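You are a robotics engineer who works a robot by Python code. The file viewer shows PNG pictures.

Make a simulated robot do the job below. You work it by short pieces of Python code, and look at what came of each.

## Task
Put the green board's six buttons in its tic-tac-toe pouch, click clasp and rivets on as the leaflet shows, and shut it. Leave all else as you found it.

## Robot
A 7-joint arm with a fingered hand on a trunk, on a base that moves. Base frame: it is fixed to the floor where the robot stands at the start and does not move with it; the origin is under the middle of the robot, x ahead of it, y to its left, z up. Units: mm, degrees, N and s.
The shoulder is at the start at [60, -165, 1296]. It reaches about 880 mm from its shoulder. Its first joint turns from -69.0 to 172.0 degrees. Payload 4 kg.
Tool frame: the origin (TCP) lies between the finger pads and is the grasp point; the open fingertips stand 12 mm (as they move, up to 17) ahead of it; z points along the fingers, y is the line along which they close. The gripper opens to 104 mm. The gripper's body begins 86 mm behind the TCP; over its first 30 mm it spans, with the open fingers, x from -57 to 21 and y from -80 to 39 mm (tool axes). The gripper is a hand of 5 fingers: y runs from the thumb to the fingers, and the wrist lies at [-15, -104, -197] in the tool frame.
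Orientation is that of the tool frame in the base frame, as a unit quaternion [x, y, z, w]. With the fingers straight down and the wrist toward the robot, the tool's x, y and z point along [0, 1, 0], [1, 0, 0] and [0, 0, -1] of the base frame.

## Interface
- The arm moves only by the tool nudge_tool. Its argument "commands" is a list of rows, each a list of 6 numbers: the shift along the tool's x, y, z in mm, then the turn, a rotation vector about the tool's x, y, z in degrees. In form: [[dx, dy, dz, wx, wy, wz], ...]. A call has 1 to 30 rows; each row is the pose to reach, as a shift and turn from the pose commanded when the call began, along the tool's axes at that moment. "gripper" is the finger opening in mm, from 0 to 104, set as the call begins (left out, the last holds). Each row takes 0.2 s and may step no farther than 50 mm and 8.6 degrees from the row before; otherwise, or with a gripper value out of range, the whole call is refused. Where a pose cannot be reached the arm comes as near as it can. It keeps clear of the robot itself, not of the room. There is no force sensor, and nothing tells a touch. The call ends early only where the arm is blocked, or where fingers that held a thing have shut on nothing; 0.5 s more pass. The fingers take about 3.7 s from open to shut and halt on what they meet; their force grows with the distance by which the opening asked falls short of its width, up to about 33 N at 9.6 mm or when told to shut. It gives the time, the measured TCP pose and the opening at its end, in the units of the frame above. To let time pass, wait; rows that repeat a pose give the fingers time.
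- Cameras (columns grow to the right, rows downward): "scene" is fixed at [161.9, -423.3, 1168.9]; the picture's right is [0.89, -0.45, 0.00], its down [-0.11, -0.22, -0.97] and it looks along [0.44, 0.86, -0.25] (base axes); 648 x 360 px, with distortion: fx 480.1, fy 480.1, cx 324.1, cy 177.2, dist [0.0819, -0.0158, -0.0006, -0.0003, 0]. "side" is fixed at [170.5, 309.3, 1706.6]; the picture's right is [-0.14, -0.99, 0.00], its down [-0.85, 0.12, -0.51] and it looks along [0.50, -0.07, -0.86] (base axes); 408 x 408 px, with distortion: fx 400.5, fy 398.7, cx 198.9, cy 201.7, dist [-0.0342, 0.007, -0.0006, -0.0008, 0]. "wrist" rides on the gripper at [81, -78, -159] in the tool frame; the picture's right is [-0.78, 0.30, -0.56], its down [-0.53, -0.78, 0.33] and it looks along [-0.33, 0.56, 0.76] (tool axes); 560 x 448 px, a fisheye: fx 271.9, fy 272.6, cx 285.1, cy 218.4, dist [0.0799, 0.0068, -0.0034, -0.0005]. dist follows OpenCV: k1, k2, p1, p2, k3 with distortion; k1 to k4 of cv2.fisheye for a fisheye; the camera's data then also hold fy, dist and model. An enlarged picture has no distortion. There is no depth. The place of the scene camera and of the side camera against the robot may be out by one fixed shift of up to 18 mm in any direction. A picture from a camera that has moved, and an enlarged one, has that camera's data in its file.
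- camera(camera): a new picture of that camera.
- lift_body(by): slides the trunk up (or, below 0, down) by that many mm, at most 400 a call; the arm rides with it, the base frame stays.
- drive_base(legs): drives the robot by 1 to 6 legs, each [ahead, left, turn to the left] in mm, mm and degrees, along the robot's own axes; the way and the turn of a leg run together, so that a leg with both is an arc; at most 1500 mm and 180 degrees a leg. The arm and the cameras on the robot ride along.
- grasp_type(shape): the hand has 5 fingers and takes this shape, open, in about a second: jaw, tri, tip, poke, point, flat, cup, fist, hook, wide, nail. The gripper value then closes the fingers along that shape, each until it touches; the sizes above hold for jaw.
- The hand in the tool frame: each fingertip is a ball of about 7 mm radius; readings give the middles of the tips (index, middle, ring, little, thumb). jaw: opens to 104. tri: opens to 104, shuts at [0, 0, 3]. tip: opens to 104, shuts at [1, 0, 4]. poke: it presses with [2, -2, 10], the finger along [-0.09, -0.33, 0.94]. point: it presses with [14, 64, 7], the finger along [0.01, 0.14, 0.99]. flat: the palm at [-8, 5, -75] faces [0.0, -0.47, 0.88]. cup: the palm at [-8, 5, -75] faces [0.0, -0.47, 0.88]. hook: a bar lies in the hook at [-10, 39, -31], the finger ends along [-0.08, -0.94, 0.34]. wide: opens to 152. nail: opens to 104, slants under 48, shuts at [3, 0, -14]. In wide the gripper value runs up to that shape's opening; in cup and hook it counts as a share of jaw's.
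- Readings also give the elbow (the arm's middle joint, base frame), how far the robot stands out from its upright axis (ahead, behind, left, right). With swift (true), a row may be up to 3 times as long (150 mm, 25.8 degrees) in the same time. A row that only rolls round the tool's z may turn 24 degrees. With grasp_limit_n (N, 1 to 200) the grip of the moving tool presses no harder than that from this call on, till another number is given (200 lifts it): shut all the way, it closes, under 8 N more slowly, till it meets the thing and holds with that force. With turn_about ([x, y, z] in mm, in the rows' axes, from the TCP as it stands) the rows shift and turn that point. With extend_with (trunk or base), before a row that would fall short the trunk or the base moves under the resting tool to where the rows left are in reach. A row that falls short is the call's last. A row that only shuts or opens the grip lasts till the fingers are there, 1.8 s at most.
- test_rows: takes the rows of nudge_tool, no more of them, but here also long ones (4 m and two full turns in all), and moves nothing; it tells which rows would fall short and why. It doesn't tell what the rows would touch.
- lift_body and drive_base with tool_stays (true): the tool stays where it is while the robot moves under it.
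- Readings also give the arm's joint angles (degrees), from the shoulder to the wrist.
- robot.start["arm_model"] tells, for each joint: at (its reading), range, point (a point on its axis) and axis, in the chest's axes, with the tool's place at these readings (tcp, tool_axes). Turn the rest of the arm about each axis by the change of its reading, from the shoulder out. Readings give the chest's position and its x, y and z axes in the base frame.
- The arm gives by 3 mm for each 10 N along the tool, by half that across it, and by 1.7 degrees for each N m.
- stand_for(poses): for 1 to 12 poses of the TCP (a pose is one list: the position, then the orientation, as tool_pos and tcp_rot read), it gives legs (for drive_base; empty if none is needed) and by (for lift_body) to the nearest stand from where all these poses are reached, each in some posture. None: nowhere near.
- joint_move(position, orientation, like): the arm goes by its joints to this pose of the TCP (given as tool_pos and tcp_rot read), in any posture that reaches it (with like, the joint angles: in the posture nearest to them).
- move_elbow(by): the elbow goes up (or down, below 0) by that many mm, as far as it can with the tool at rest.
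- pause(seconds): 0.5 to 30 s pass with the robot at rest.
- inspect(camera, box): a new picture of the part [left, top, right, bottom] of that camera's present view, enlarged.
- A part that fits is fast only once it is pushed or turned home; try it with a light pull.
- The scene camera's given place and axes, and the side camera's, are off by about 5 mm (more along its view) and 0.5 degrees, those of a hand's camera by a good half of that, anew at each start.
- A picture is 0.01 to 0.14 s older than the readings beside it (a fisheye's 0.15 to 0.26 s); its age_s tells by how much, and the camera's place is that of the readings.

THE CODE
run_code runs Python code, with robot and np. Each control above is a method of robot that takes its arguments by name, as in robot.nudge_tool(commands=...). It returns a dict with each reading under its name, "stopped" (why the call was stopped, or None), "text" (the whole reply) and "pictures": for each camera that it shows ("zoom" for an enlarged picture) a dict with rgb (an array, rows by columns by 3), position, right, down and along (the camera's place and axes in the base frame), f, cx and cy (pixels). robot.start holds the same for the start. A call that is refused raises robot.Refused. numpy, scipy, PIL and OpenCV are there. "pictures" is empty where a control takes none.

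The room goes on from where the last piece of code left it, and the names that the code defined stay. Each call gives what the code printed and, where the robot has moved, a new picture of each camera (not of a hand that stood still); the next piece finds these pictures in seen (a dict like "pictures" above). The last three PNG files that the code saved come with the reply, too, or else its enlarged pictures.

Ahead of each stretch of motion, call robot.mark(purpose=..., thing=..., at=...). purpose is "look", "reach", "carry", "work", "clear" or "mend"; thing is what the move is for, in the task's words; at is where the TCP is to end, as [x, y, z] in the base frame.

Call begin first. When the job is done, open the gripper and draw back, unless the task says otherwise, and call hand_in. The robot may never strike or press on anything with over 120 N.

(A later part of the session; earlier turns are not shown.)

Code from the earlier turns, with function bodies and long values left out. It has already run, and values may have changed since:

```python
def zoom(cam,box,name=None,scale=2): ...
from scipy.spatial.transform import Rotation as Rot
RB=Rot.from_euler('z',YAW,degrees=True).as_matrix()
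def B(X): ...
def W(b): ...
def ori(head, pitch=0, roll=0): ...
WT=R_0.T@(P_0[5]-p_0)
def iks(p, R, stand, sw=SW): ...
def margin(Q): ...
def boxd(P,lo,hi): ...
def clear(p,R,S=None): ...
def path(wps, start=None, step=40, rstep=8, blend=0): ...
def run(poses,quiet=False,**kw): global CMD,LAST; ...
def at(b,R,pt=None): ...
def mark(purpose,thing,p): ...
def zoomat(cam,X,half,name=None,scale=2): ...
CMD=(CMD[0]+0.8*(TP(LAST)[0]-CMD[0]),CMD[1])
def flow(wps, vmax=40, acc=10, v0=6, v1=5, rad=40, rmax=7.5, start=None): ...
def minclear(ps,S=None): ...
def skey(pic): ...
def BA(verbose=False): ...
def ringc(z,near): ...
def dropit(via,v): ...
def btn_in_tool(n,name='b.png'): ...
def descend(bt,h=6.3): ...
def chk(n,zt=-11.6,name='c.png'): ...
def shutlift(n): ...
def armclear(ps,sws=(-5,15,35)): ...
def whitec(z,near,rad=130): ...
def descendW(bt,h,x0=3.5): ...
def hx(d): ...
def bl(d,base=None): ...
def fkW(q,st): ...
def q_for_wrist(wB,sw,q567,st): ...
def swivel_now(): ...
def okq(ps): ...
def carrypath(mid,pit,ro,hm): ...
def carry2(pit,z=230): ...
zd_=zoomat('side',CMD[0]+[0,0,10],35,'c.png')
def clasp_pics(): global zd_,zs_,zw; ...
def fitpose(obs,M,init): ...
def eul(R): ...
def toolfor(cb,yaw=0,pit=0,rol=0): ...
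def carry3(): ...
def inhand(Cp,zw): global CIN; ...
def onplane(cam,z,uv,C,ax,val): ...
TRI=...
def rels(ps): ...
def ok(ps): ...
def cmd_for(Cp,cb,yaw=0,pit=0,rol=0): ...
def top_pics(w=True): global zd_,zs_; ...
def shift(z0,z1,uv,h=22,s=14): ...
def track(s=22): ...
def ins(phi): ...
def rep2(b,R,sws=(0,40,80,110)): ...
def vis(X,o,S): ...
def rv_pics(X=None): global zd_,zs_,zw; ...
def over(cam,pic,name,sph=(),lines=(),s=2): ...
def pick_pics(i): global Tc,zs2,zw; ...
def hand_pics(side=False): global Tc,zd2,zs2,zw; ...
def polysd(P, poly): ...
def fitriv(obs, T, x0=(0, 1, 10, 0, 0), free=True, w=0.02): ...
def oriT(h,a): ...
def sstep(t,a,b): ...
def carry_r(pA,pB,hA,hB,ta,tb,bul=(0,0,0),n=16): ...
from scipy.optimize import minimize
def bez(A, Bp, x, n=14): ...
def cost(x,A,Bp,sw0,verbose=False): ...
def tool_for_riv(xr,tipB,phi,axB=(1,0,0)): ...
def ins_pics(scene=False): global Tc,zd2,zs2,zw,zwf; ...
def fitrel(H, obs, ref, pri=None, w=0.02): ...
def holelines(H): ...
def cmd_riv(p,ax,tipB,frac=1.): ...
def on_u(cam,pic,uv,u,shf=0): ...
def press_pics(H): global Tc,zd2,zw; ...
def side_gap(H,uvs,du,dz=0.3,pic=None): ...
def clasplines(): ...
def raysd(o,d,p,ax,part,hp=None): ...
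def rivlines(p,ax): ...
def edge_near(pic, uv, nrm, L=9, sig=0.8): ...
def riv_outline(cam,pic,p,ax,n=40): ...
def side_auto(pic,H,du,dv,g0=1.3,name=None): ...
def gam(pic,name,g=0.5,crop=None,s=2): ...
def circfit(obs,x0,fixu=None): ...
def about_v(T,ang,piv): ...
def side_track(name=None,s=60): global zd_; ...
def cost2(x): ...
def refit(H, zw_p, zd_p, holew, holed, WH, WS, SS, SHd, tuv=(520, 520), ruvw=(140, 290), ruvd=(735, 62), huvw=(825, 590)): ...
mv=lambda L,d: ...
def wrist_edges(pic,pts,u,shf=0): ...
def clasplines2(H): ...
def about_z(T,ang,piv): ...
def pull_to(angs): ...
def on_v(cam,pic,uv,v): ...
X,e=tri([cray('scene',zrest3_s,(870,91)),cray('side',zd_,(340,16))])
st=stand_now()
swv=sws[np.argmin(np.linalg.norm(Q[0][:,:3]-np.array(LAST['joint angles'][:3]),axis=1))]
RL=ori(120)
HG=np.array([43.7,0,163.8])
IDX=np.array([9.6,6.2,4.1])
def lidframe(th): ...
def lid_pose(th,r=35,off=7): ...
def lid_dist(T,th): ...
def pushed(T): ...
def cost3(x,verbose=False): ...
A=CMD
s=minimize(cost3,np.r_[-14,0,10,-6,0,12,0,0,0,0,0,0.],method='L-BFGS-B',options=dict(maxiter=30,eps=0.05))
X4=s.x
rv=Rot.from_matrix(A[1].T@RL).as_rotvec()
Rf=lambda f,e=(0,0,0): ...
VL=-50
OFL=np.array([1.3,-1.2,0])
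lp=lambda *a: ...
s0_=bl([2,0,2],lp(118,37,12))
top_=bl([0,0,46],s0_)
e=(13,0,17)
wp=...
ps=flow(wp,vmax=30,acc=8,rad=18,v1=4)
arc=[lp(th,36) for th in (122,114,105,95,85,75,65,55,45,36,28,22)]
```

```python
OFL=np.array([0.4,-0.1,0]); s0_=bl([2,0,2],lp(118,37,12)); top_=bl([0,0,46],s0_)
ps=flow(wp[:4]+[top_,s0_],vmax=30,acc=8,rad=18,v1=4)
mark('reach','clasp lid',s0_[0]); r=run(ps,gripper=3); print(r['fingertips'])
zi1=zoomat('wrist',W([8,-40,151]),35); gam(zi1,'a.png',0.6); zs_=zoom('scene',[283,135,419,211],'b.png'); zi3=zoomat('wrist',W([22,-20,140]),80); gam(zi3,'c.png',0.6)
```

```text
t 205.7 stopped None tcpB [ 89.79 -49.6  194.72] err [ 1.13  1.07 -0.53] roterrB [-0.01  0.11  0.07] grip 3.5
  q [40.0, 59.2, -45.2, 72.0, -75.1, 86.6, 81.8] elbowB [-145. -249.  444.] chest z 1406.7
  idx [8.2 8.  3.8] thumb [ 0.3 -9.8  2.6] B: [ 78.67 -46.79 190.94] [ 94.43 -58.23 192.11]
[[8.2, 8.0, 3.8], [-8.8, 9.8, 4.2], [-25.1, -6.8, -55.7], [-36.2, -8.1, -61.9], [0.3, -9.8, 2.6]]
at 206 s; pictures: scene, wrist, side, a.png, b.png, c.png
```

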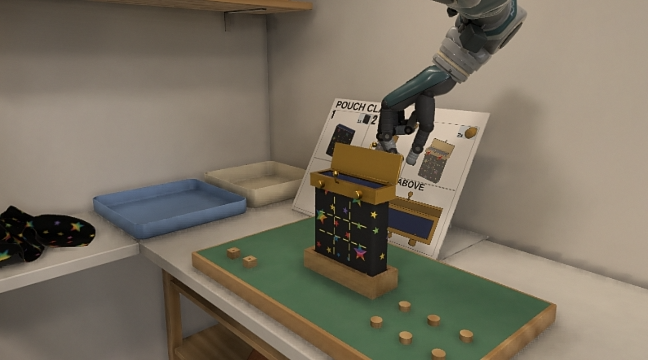

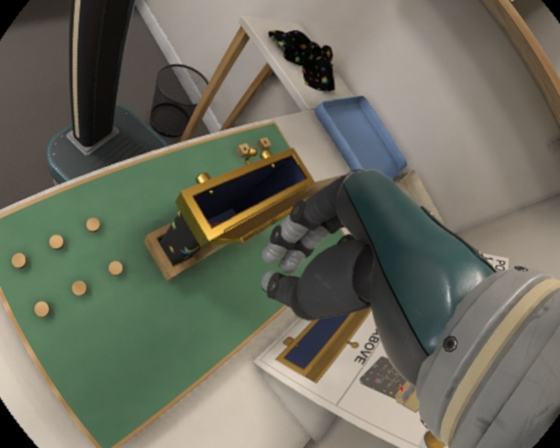

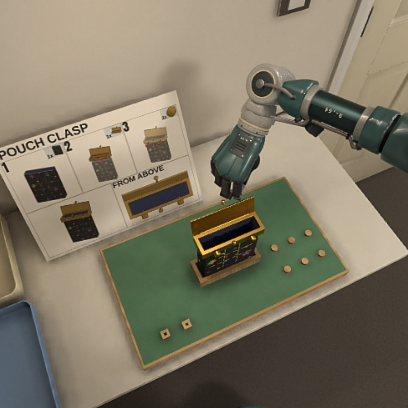

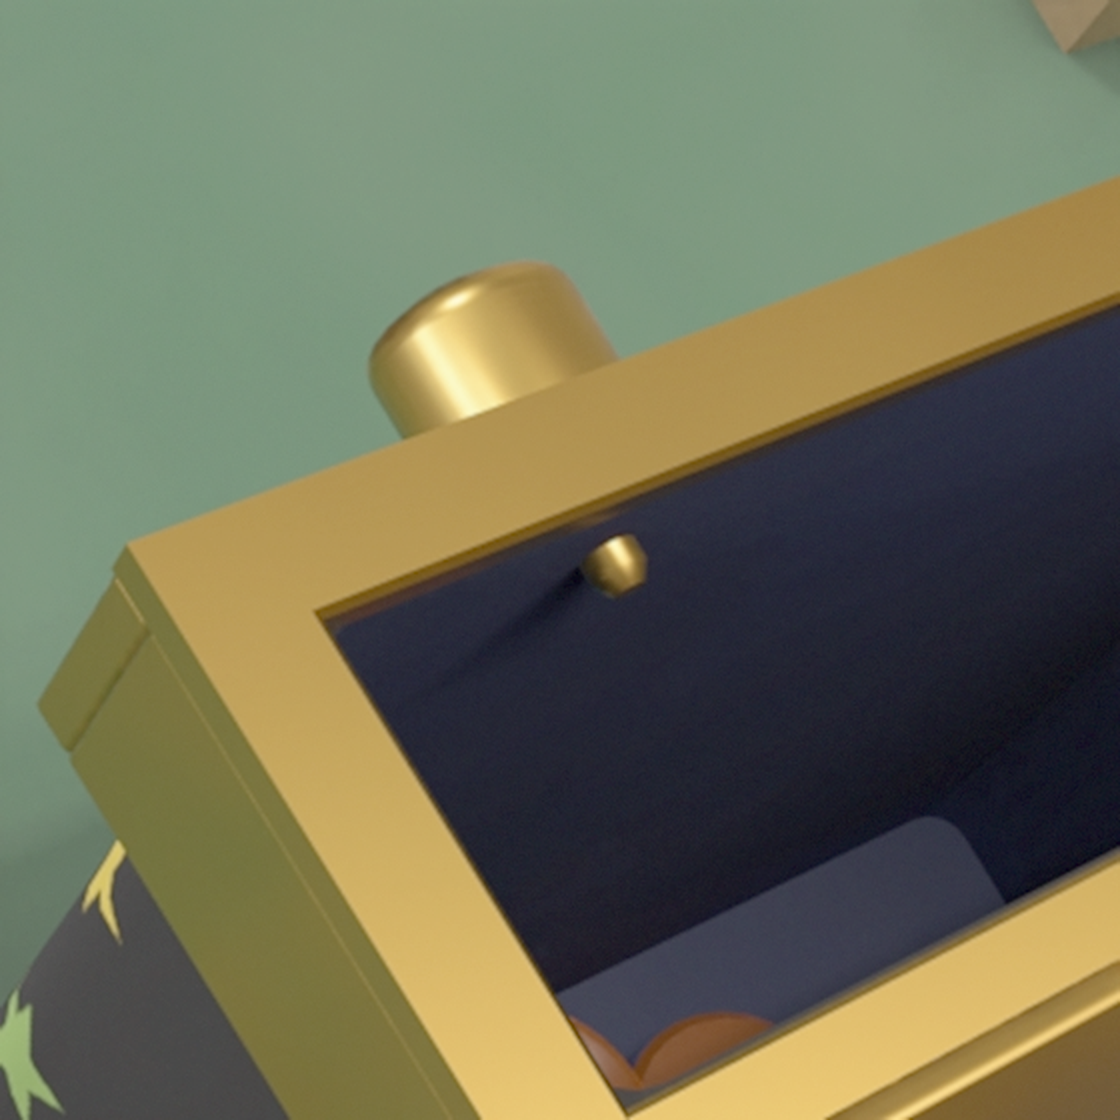

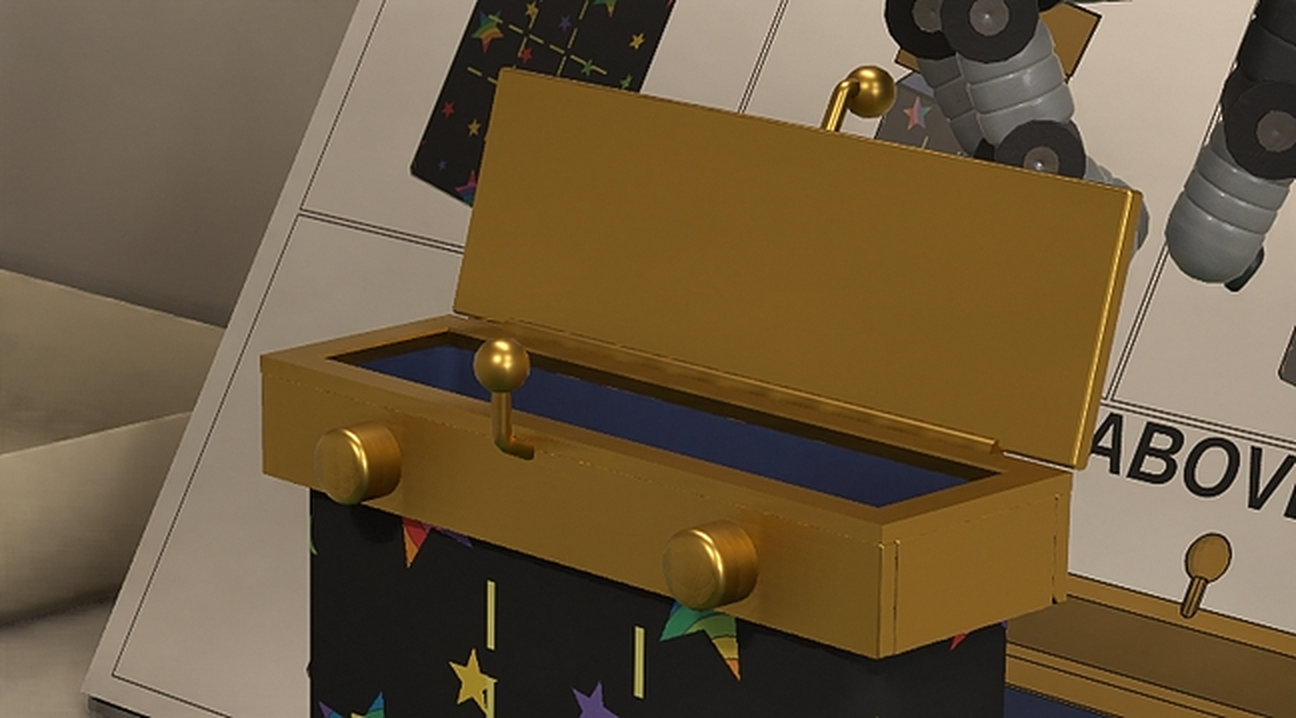

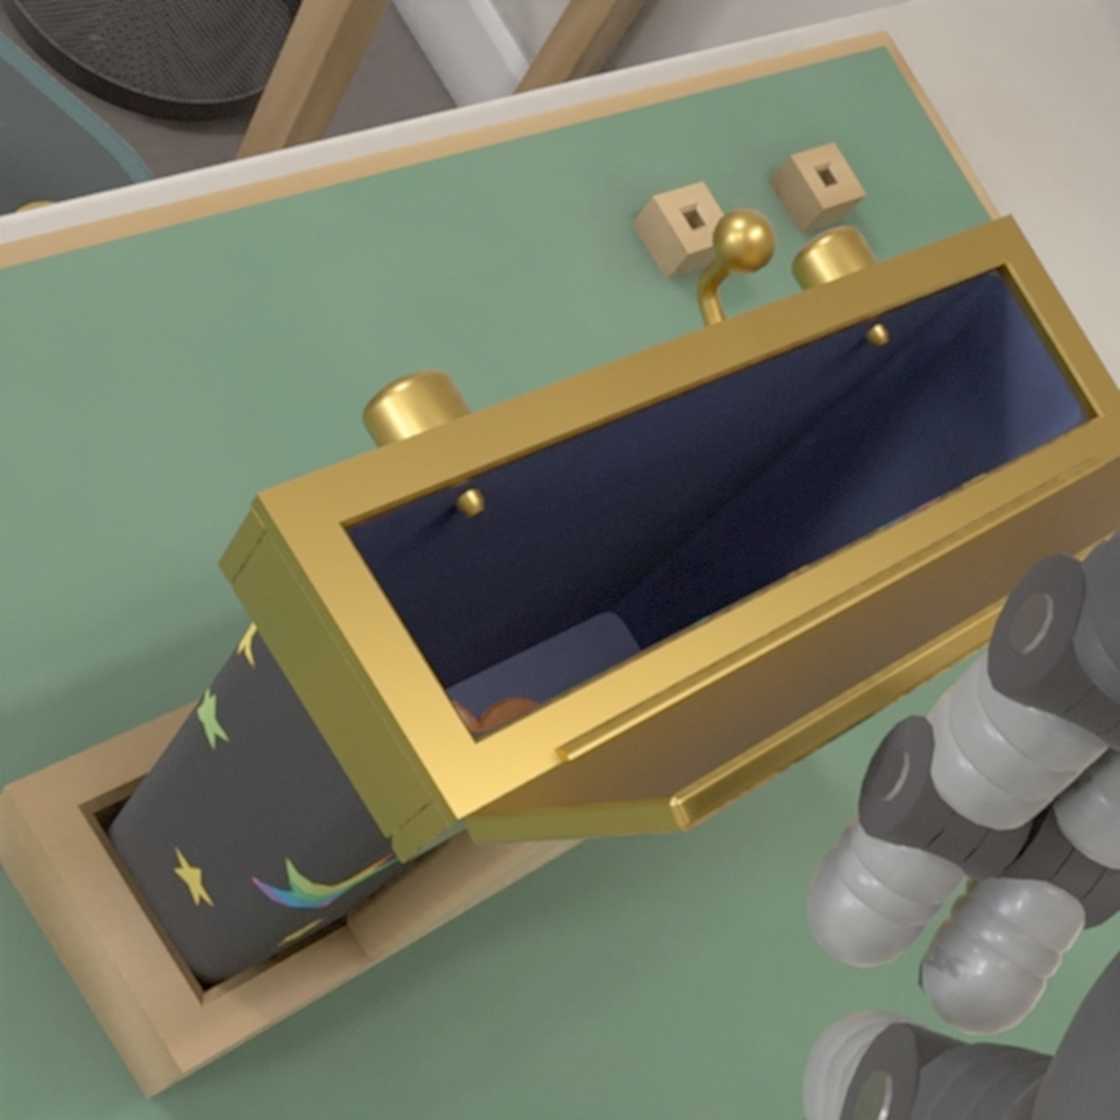

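```python
zrest4=(zs_,zoom('side',[185,200,275,290])); zb4_=zoom('scene',[330,175,402,215])
RL=ori(180); VL=-42; OFL=np.array([-0.3,-0.8,0.2])
gl=lambda u,z,R=None:(W(np.array([u,VL,z])+OFL),RL if R is None else R)
wp=[gl(88,226,ori(138)),gl(70,234,ori(165)),gl(55,228),gl(53,198)]
ps=flow(wp,vmax=16,acc=5,rad=10,v0=6,v1=4)
TRIo=TRI.copy()
for i,(x,y,z,r_) in enumerate(TRI):
    if z>-60 and abs(x)<12.5 and i>=36: TRIo[i,1]+=np.sign(y)*15*min(1,(z+75)/79)
def lid_dist(T,th,S=None):
    S=TRIo if S is None else S; a,n_=lidframe(th); P=B(T[0]+S[:,:3]@T[1].T)-HG; L=np.c_[P@a,P[:,1],P@n_]
    d=boxd(L,[0,-70,0.4],[43.7,70,3.8])-S[:,3]; db=np.linalg.norm(L-[51.4,-5.2,12],axis=1)-4.5-S[:,3]; return round(float(d.min()),1),round(float(db.min()),1),int(d.argmin())
print(len(ps)); print([lid_dist(T,105) for T in ps]); print([lid_dist(T,105,TRI) for T in ps])
THB=np.array([0,-23.,2.6])
def lp(th,r=36,off=8.3): a,n_=lidframe(th); return at(HG+[0,VL,0]+a*r+n_*(3.7+off)+OFL,RL,THB)
arc=[lp(th) for th in (90,75,60,45,30,15,0)]; print([lid_dist(T,th) for T,th in zip(arc,(90,75,60,45,30,15,0))]); print(ok(ps+arc))
```

```text
13
[(0.1, 2.4, 45), (1.6, 5.5, 46), (6.5, 9.1, 47), (11.5, 9.9, 47), (12.5, 11.5, 47), (14.1, 15.1, 67), (15.3, 20.0, 67), (16.2, 24.9, 67), (18.0, 30.5, 67), (14.1, 27.9, 59), (7.8, 26.6, 59), (8.2, 21.2, 59), (8.9, 18.5, 59)]
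[(5.8, 10.5, 43), (8.9, 13.6, 45), (14.5, 18.8, 47), (17.2, 20.8, 47), (16.5, 20.4, 47), (16.6, 19.9, 47), (17.3, 20.6, 47), (15.7, 21.3, 67), (12.1, 22.9, 67), (6.2, 23.3, 67), (-5.7, 23.3, 59), (-6.2, 21.2, 59), (-5.4, 18.5, 59)]
[(-2.3, 22.9, 59), (-2.3, 20.6, 59), (-2.1, 19.6, 59), (-1.7, 20.0, 59), (-1.2, 21.8, 59), (-0.6, 24.6, 59), (0.0, 28.2, 59)]
True
at 206 s; pictures: scene, wrist, side, 622_zoom.png, 623_zoom.png
```

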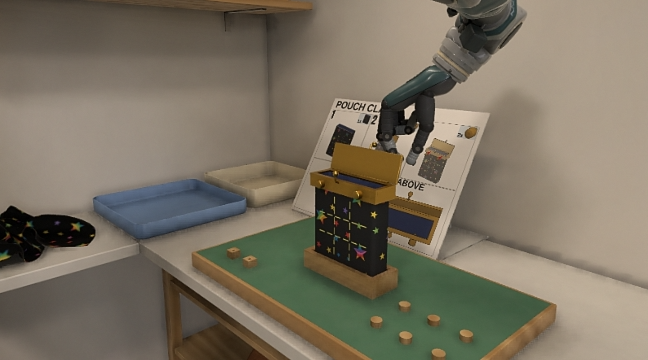

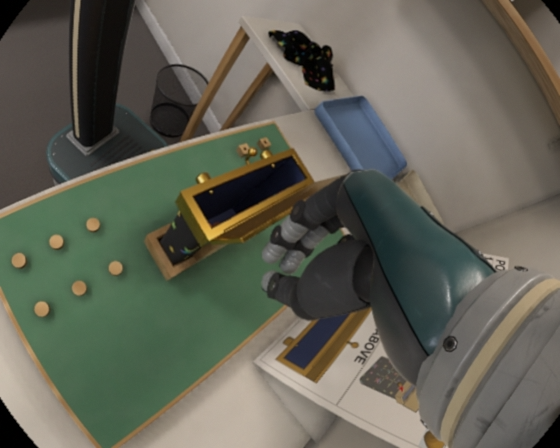

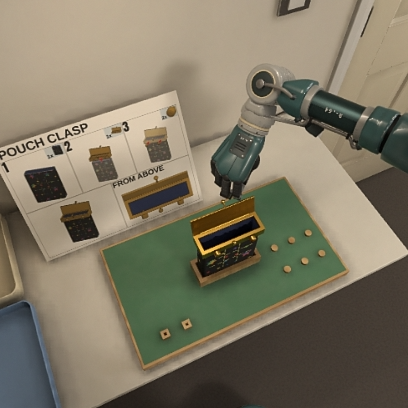

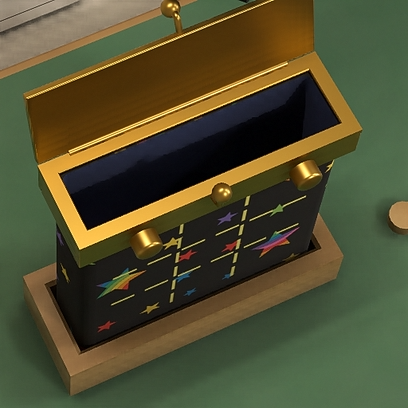

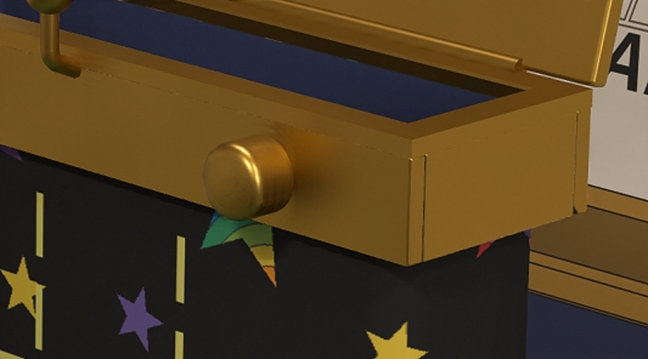

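```python
mark('reach','clasp lid',wp[-1][0]); run(ps,gripper=28)
g=gl(46,197.5); mark('work','clasp (light pull check by its lid)',bl([0,0,4],g)[0])
r=run(path([g+(1.4,)]),gripper=0,grasp_limit_n=9); print(r['fingertips'])
def seat_check(name='a.png'):
    z=zoom('scene',[330,175,402,215],name)
    for k,uv in dict(claspFR=(820,525),claspBR=(1160,420),claspBtop=(1180,182),rivet=(470,355),starR=(540,555),line=(362,590),sidestar=(965,500),yellow=(790,670)).items():
        s_,q=shift(zb4_,z,uv,20,min(70,698-uv[1])); print(k,s_,round(float(q),2),end=' | ')
    print(); return z
zq1=seat_check('b.png')
r=run(path([bl([0,0,4])+(1.4,)])); print(r['fingertips']); zq2=seat_check(); zoom('scene',[270,125,440,305],'c.png');
```

```text
t 208.7 stopped None tcpB [ 52.38 -42.41 197.52] err [-0.32  0.39 -0.68] roterrB [-0.02 -0.16  0.07] grip 27.1
  q [59.9, 54.3, -74.1, 74.3, -80.7, 105.4, 40.7] elbowB [ -97. -212.  475.] chest z 1404.9
  idx [ 8.9 21.4  3.5] thumb [ -0.8 -22.5   3.6] B: [ 31.   -51.34 193.96] [ 74.89 -41.59 193.98]
t 210.3 stopped None tcpB [ 45.63 -43.01 197.72] err [-0.07 -0.21  0.02] roterrB [-0.02 -0.16 -0.09] grip 1.6
  q [59.4, 55.2, -74.0, 76.2, -80.5, 104.9, 41.6] elbowB [ -99. -216.  475.] chest z 1404.9
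  idx [7.5 5.9 3.6] thumb [-0.2 -8.9  3. ] B: [ 39.73 -50.5  194.1 ] [ 54.54 -42.83 194.74]
[[7.5, 5.9, 3.6], [-9.0, 5.7, 4.4], [-25.4, -7.8, -57.1], [-35.4, -7.5, -64.0], [-0.2, -8.9, 3.0]]
claspFR [-2.51 -3.64] 0.99 | claspBR [-1.96 -1.49] 0.92 | claspBtop [-2.29 -4.87] 0.88 | rivet [-2.78 -3.08] 0.97 | starR [-2.1  -2.66] 1.0 | line [-1.53 -2.36] 0.99 | sidestar [-1.6  -3.53] 0.99 | yellow [-2.52 -2.74] 1.0 | 
t 211.7 stopped None tcpB [ 46.69 -42.6  202.02] err [0.99 0.2  0.32] roterrB [-0.02 -0.16  0.07] grip 1.2
  q [59.6, 55.4, -73.8, 76.5, -80.3, 105.2, 41.9] elbowB [-100. -219.  482.] chest z 1404.9
  idx [8.5 6.4 3. ] thumb [-0.2 -8.9  3. ] B: [ 40.31 -51.11 199.  ] [ 55.6  -42.39 199.04]
[[8.5, 6.4, 3.0], [-7.7, 5.5, 3.8], [-25.1, -4.5, -65.0], [-36.5, -5.7, -70.3], [-0.2, -8.9, 3.0]]
claspFR [  0.11 -53.19] 0.99 | claspBR [-67.26 -18.2 ] 0.58 | claspBtop [ -2.14 -54.09] 0.84 | rivet [ -0.05 -51.46] 0.98 | starR [  0.3  -50.09] 0.99 | line [  0.26 -47.74] 1.0 | sidestar [  0.73 -52.32] 0.99 | yellow [-28.    -7.04] 0.61 |
at 212 s; pictures: scene, wrist, side, b.png, a.png, c.png
```

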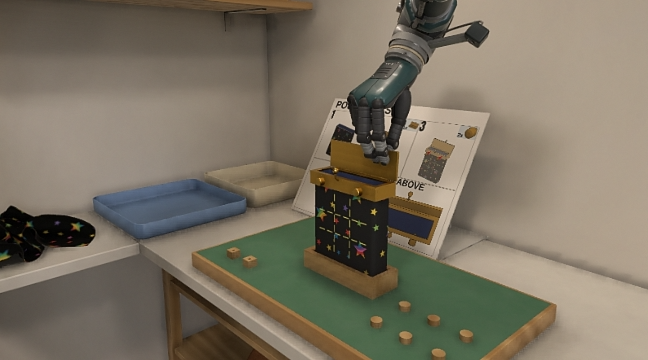

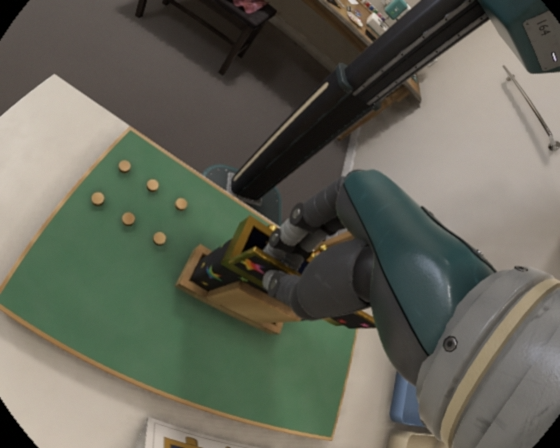

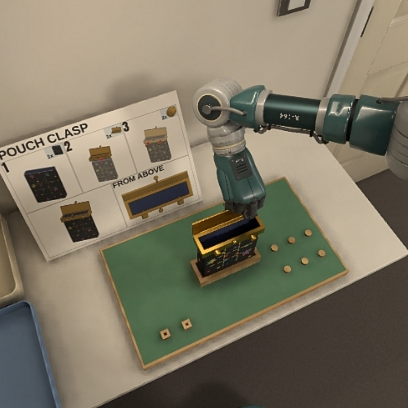

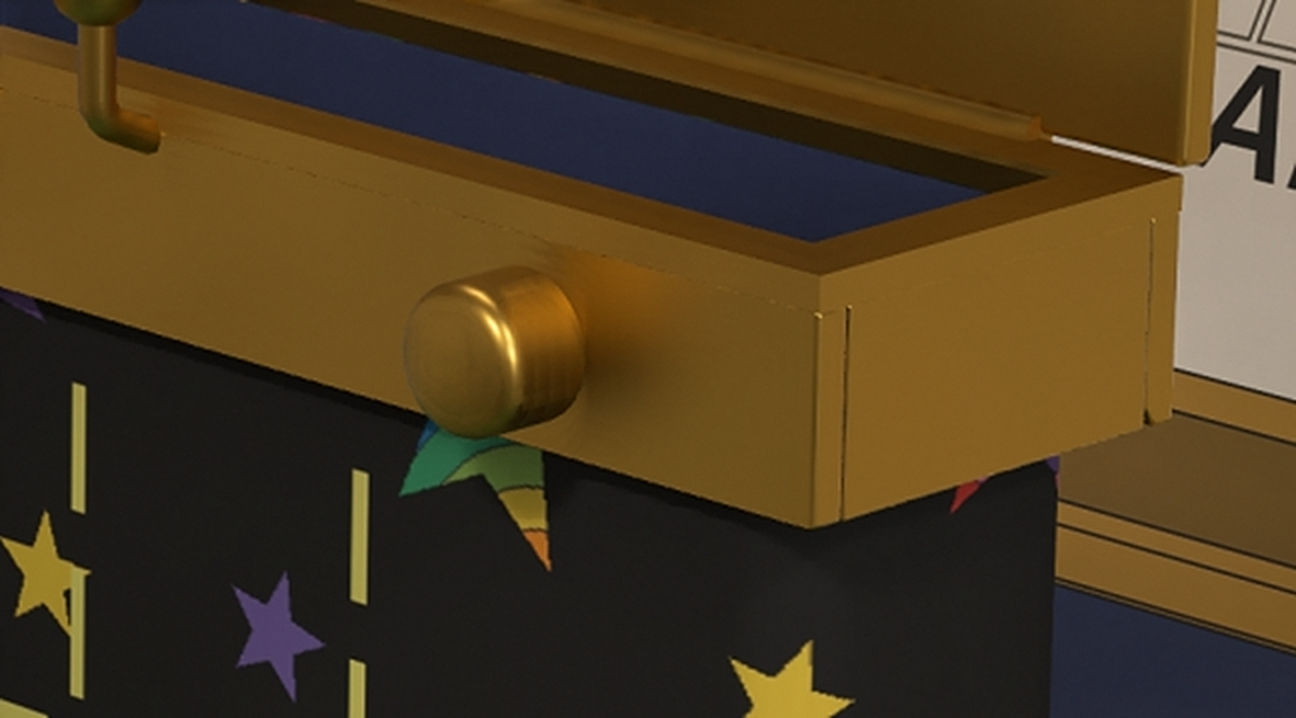

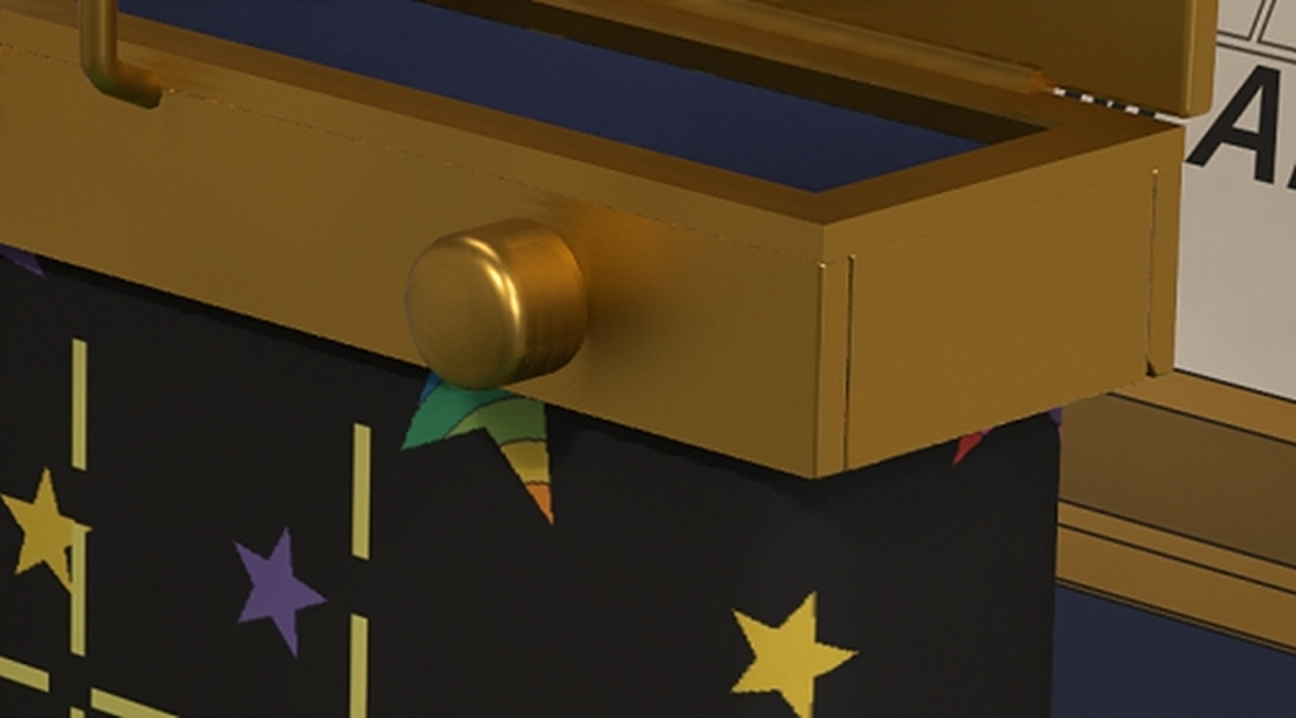

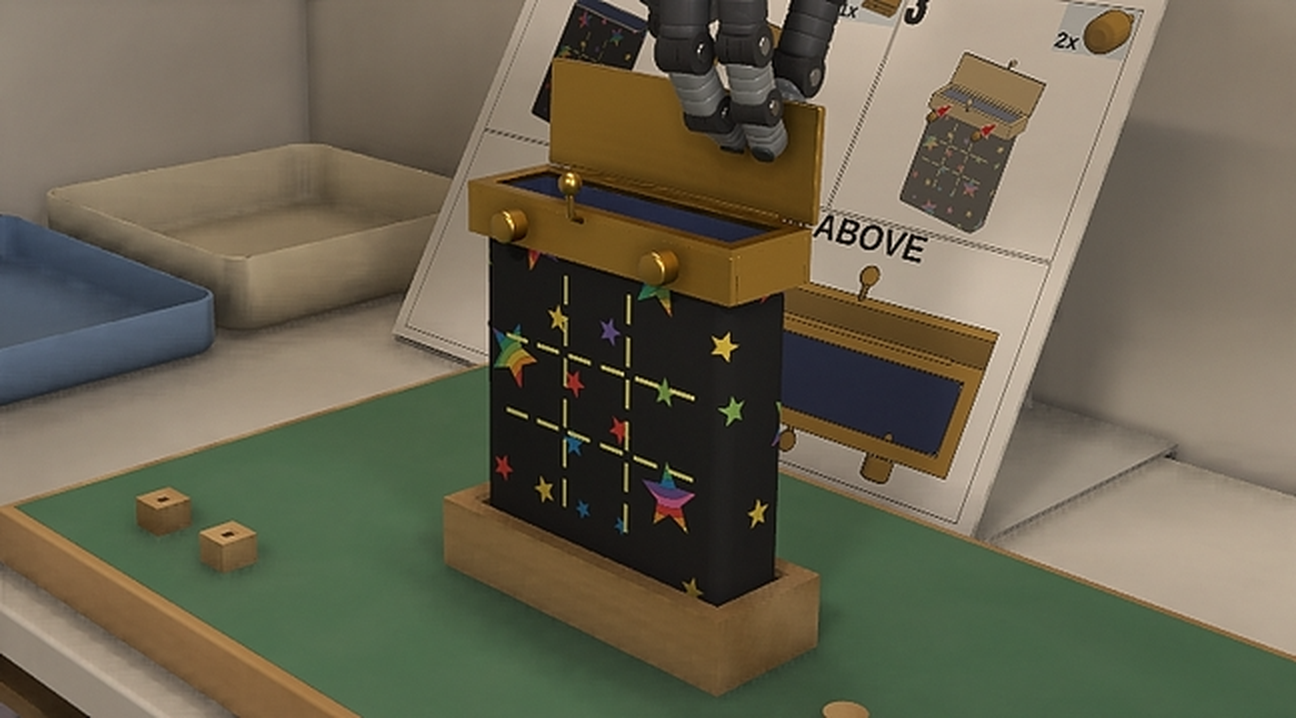

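```python
THB=np.array([0,-22.3,2.8])
run(path([bl([0,0,-4])+(1.4,)]),quiet=True)
mark('work','clasp lid',lp(0)[0])
a0=lp(91,34,10.5)
ps=path([a0+(2.4,)])+[lp(th,r_,o_) for th,r_,o_ in [(84,34.5,10.4),(75,35,10.3),(64,35,10.2),(53,35,10),(42,35,9.8),(33,35,9.5),(26,35,9.2),(21,35,9)]]
r=run(ps,gripper=28,grasp_limit_n=200); print(r['fingertips'])
def lid_pics():
    global zs_,zd_
    zs_=zoom('scene',[283,135,419,211],'a.png'); zd_=zoom('side',[185,200,275,290],'c.png')
    for k,uv in dict(claspFR=(882,655),claspFL=(264,472),line=(640,694)).items(): print(k,shift(zrest4[0],zs_,uv,10,12)[0],end=' | ')
lid_pics()
```

```text
t 215.8 stopped None tcpB [ -6.47 -42.4  192.92] err [0.55 0.4  1.72] roterrB [-0.02 -0.16  0.07] grip 29.4
  q [55.0, 61.1, -73.9, 89.6, -79.2, 100.0, 48.1] elbowB [-121. -245.  481.] chest z 1404.9
  idx [ 7.9 21.5  3.8] thumb [  0.2 -22.5   3. ] B: [-27.95 -50.33 189.06] [ 16.04 -42.57 189.98]
[[7.9, 21.5, 3.8], [-8.6, 21.2, 3.7], [-25.4, -7.0, -55.9], [-36.5, -7.6, -61.9], [0.2, -22.5, 3.0]]
claspFR [-10.06   5.06] | claspFL [2.75 3.62] | line [-5.17 -2.14] |
at 216 s; pictures: scene, wrist, side, a.png, c.png
```

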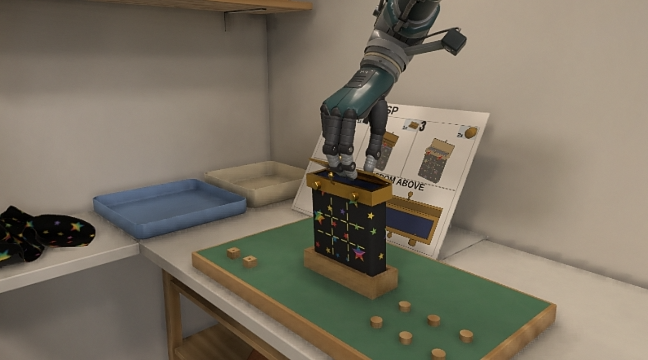

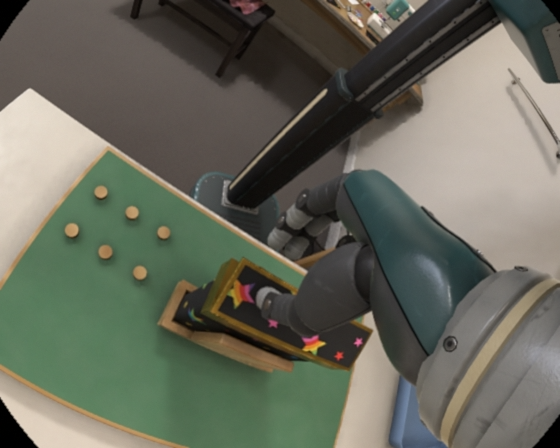

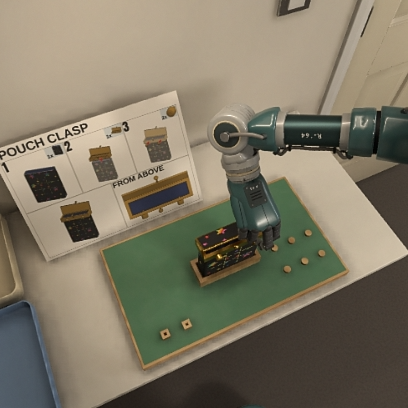

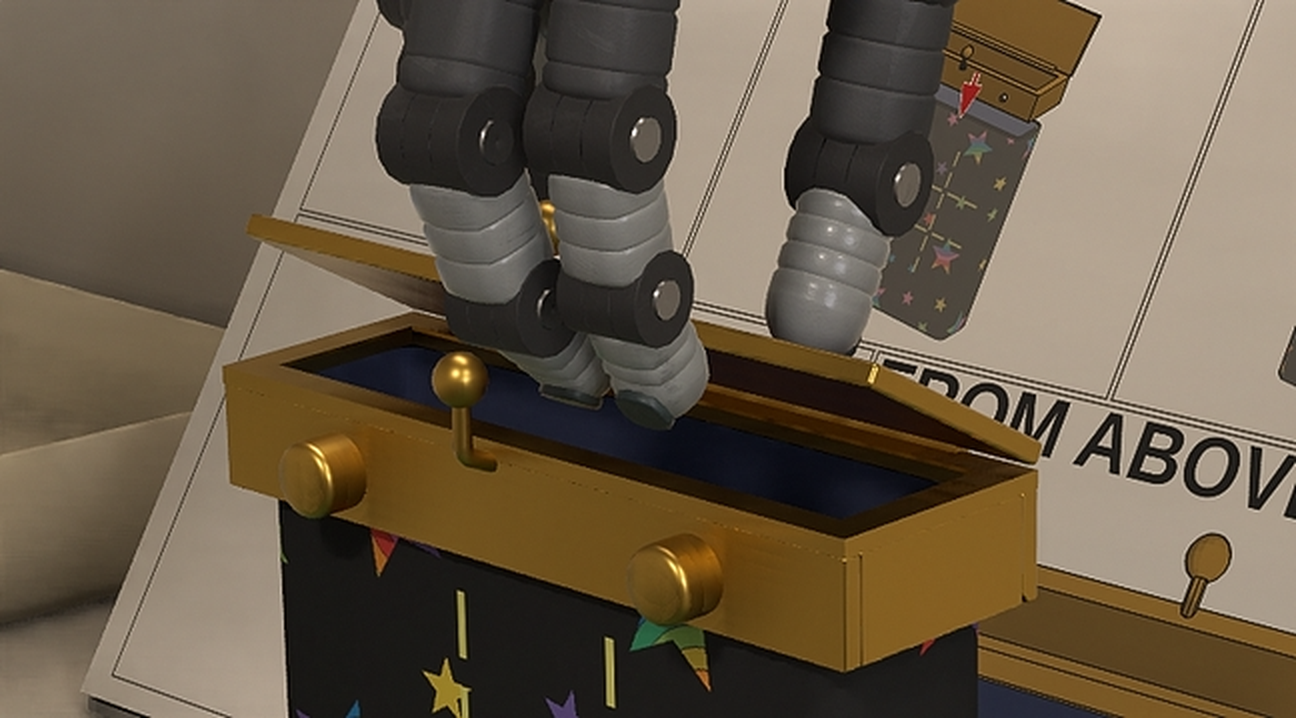

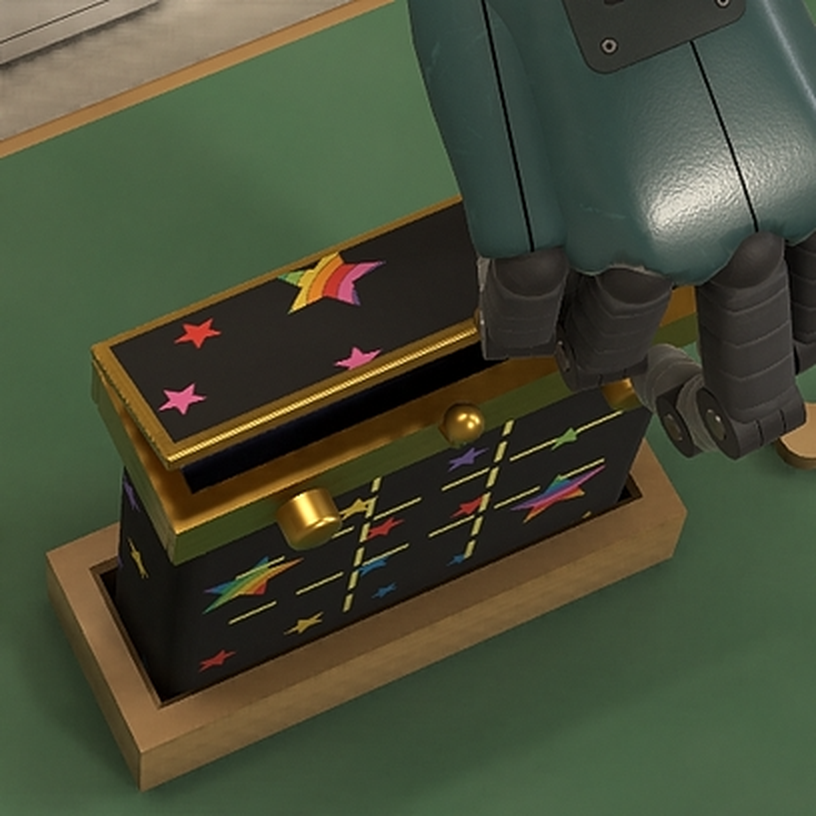

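```python
th_=on_v('scene',zs_,(817,305),-42.5); print(th_,on_v('scene',zs_,(872,386),-70),on_v('scene',zs_,(1033,462),-70))
dz=175.6-th_[2]; du=18.5-th_[0]
r=run([bl([du*f,0,dz*g_]) for f,g_ in [(0.4,0.08),(0.8,0.22),(1.0,0.4),(1.05,0.58),(1.05,0.74),(1,0.87),(1,0.97),(1,1.07),(1,1.15)]]); print(r['fingertips']); lid_pics()
```

```text
[ 15.08 -42.5  189.02] [ -3.36 -70.   184.55] [ 34.84 -70.   165.98]
t 218.2 stopped None tcpB [ -3.66 -42.09 178.12] err [-0.06  0.71  2.35] roterrB [ 0.02 -0.41 -0.02] grip 29.1
  q [54.3, 60.0, -74.2, 87.4, -80.3, 99.0, 46.5] elbowB [-118. -241.  474.] chest z 1405.5
  idx [ 7.9 21.5  3.8] thumb [  0.3 -20.2   2.5] B: [-25.14 -49.98 174.16] [ 16.55 -42.4  175.76]
[[7.9, 21.5, 3.8], [-8.6, 21.2, 3.7], [-25.4, -7.0, -55.9], [-36.5, -7.6, -61.9], [0.3, -20.2, 2.5]]
claspFR [1.36 0.48] | claspFL [0.71 0.13] | line [1.04 0.14] |
at 218 s; pictures: scene, wrist, side, a.png, c.png
```

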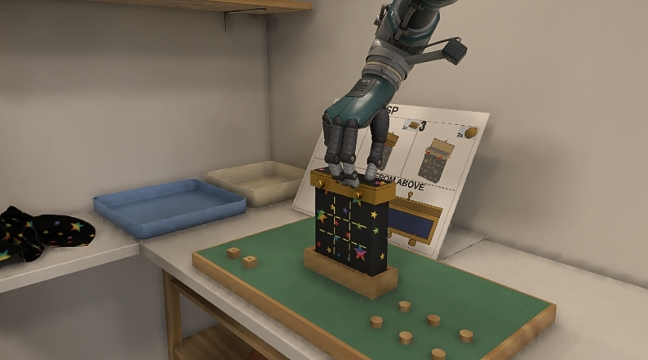

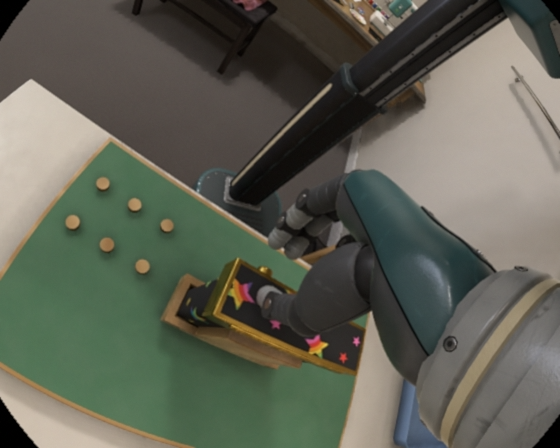

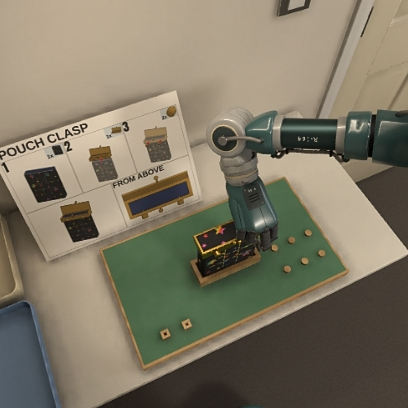

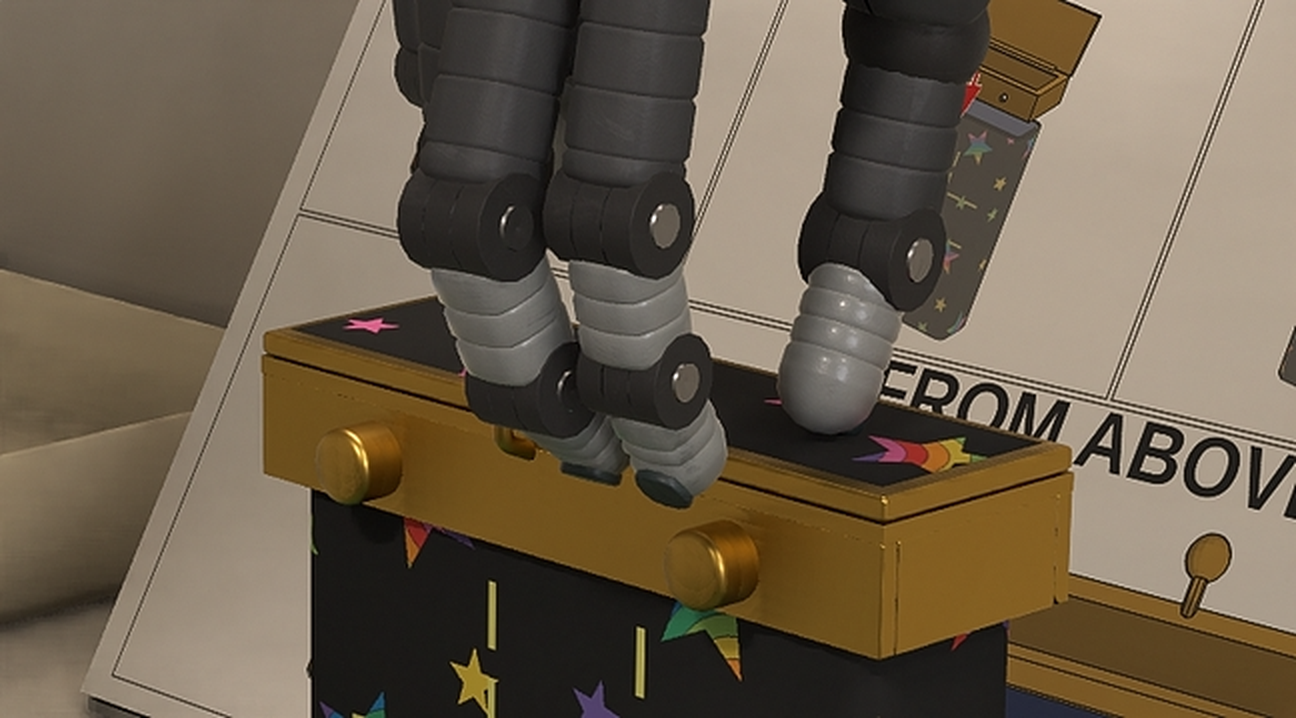

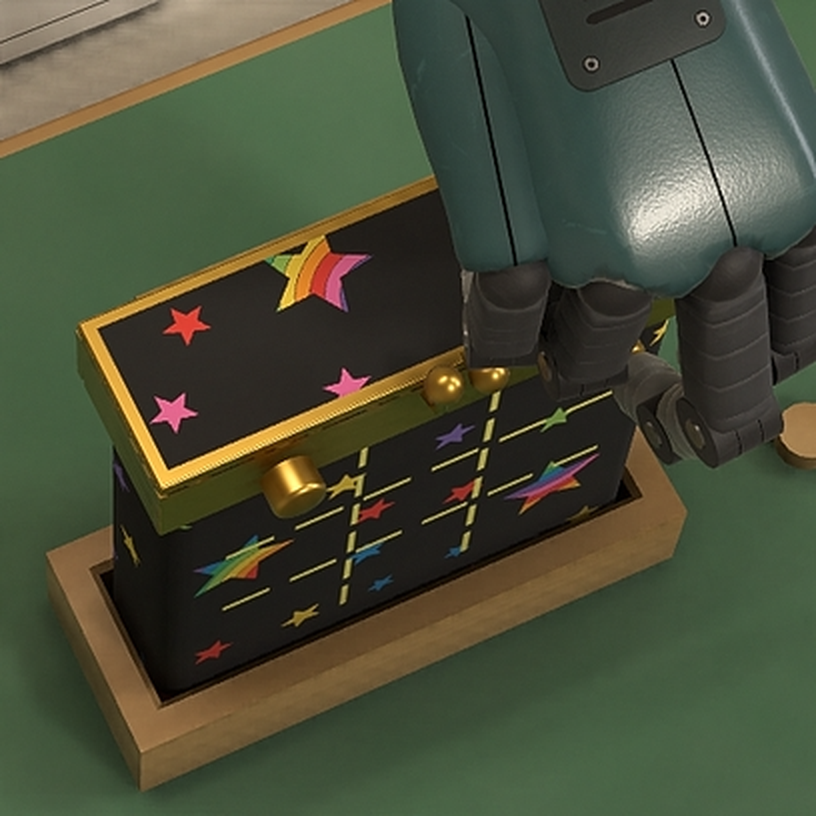

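```python
r=run(path([bl([0,0,-3.6])+(1.2,)])); zP=zoom('scene',[330,170,402,210],'b.png')
fin=(W([-70,-110,290]),RL); mark('clear','clasp lid',fin[0])
ps=flow([bl([0,0,45])],vmax=14,acc=4,v0=2,v1=6); r=run(ps); lid_pics(); zQ=zoom('scene',[330,170,402,210],'b.png')
for k,uv in dict(lidcorner=(822,335),lidstar=(860,238),frame=(820,615),lidback=(1170,228)).items(): print(k,shift(zP,zQ,uv,16,30))
```

```text
t 219.3 stopped None tcpB [ -2.78 -41.94 178.72] err [0.82 0.86 6.55] roterrB [ 0.04 -0.83 -0.09] grip 28.3
  q [54.3, 60.0, -74.2, 87.5, -80.6, 98.7, 46.7] elbowB [-118. -241.  474.] chest z 1405.0
  idx [ 7.9 21.5  3.8] thumb [  0.3 -20.2   2.5] B: [-24.24 -49.8  174.6 ] [ 17.45 -42.26 176.51]
t 220.9 stopped None tcpB [ -2.69 -43.74 217.02] err [ 0.91 -0.94 -0.15] roterrB [ 0.    0.   -0.02] grip 29.3
  q [56.8, 62.1, -72.5, 91.2, -77.8, 102.7, 49.5] elbowB [-122. -250.  488.] chest z 1407.0
  idx [ 7.9 21.5  3.8] thumb [ -0.4 -21.4   2.5] B: [-24.2  -51.63 213.22] [ 18.71 -43.34 214.52]
claspFR [1.19 0.12] | claspFL [0.65 0.24] | line [ 1.21 -0.03] | lidcorner (array([-0.38, -0.82]), np.float32(0.9678699))
lidstar (array([-0.49, -0.99]), np.float32(0.98956984))
frame (array([-0.13, -0.73]), np.float32(0.9943794))
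lidback (array([-0.2 , -0.45]), np.float32(0.9888477))
at 221 s; pictures: scene, wrist, side, a.png, c.png, b.png
```

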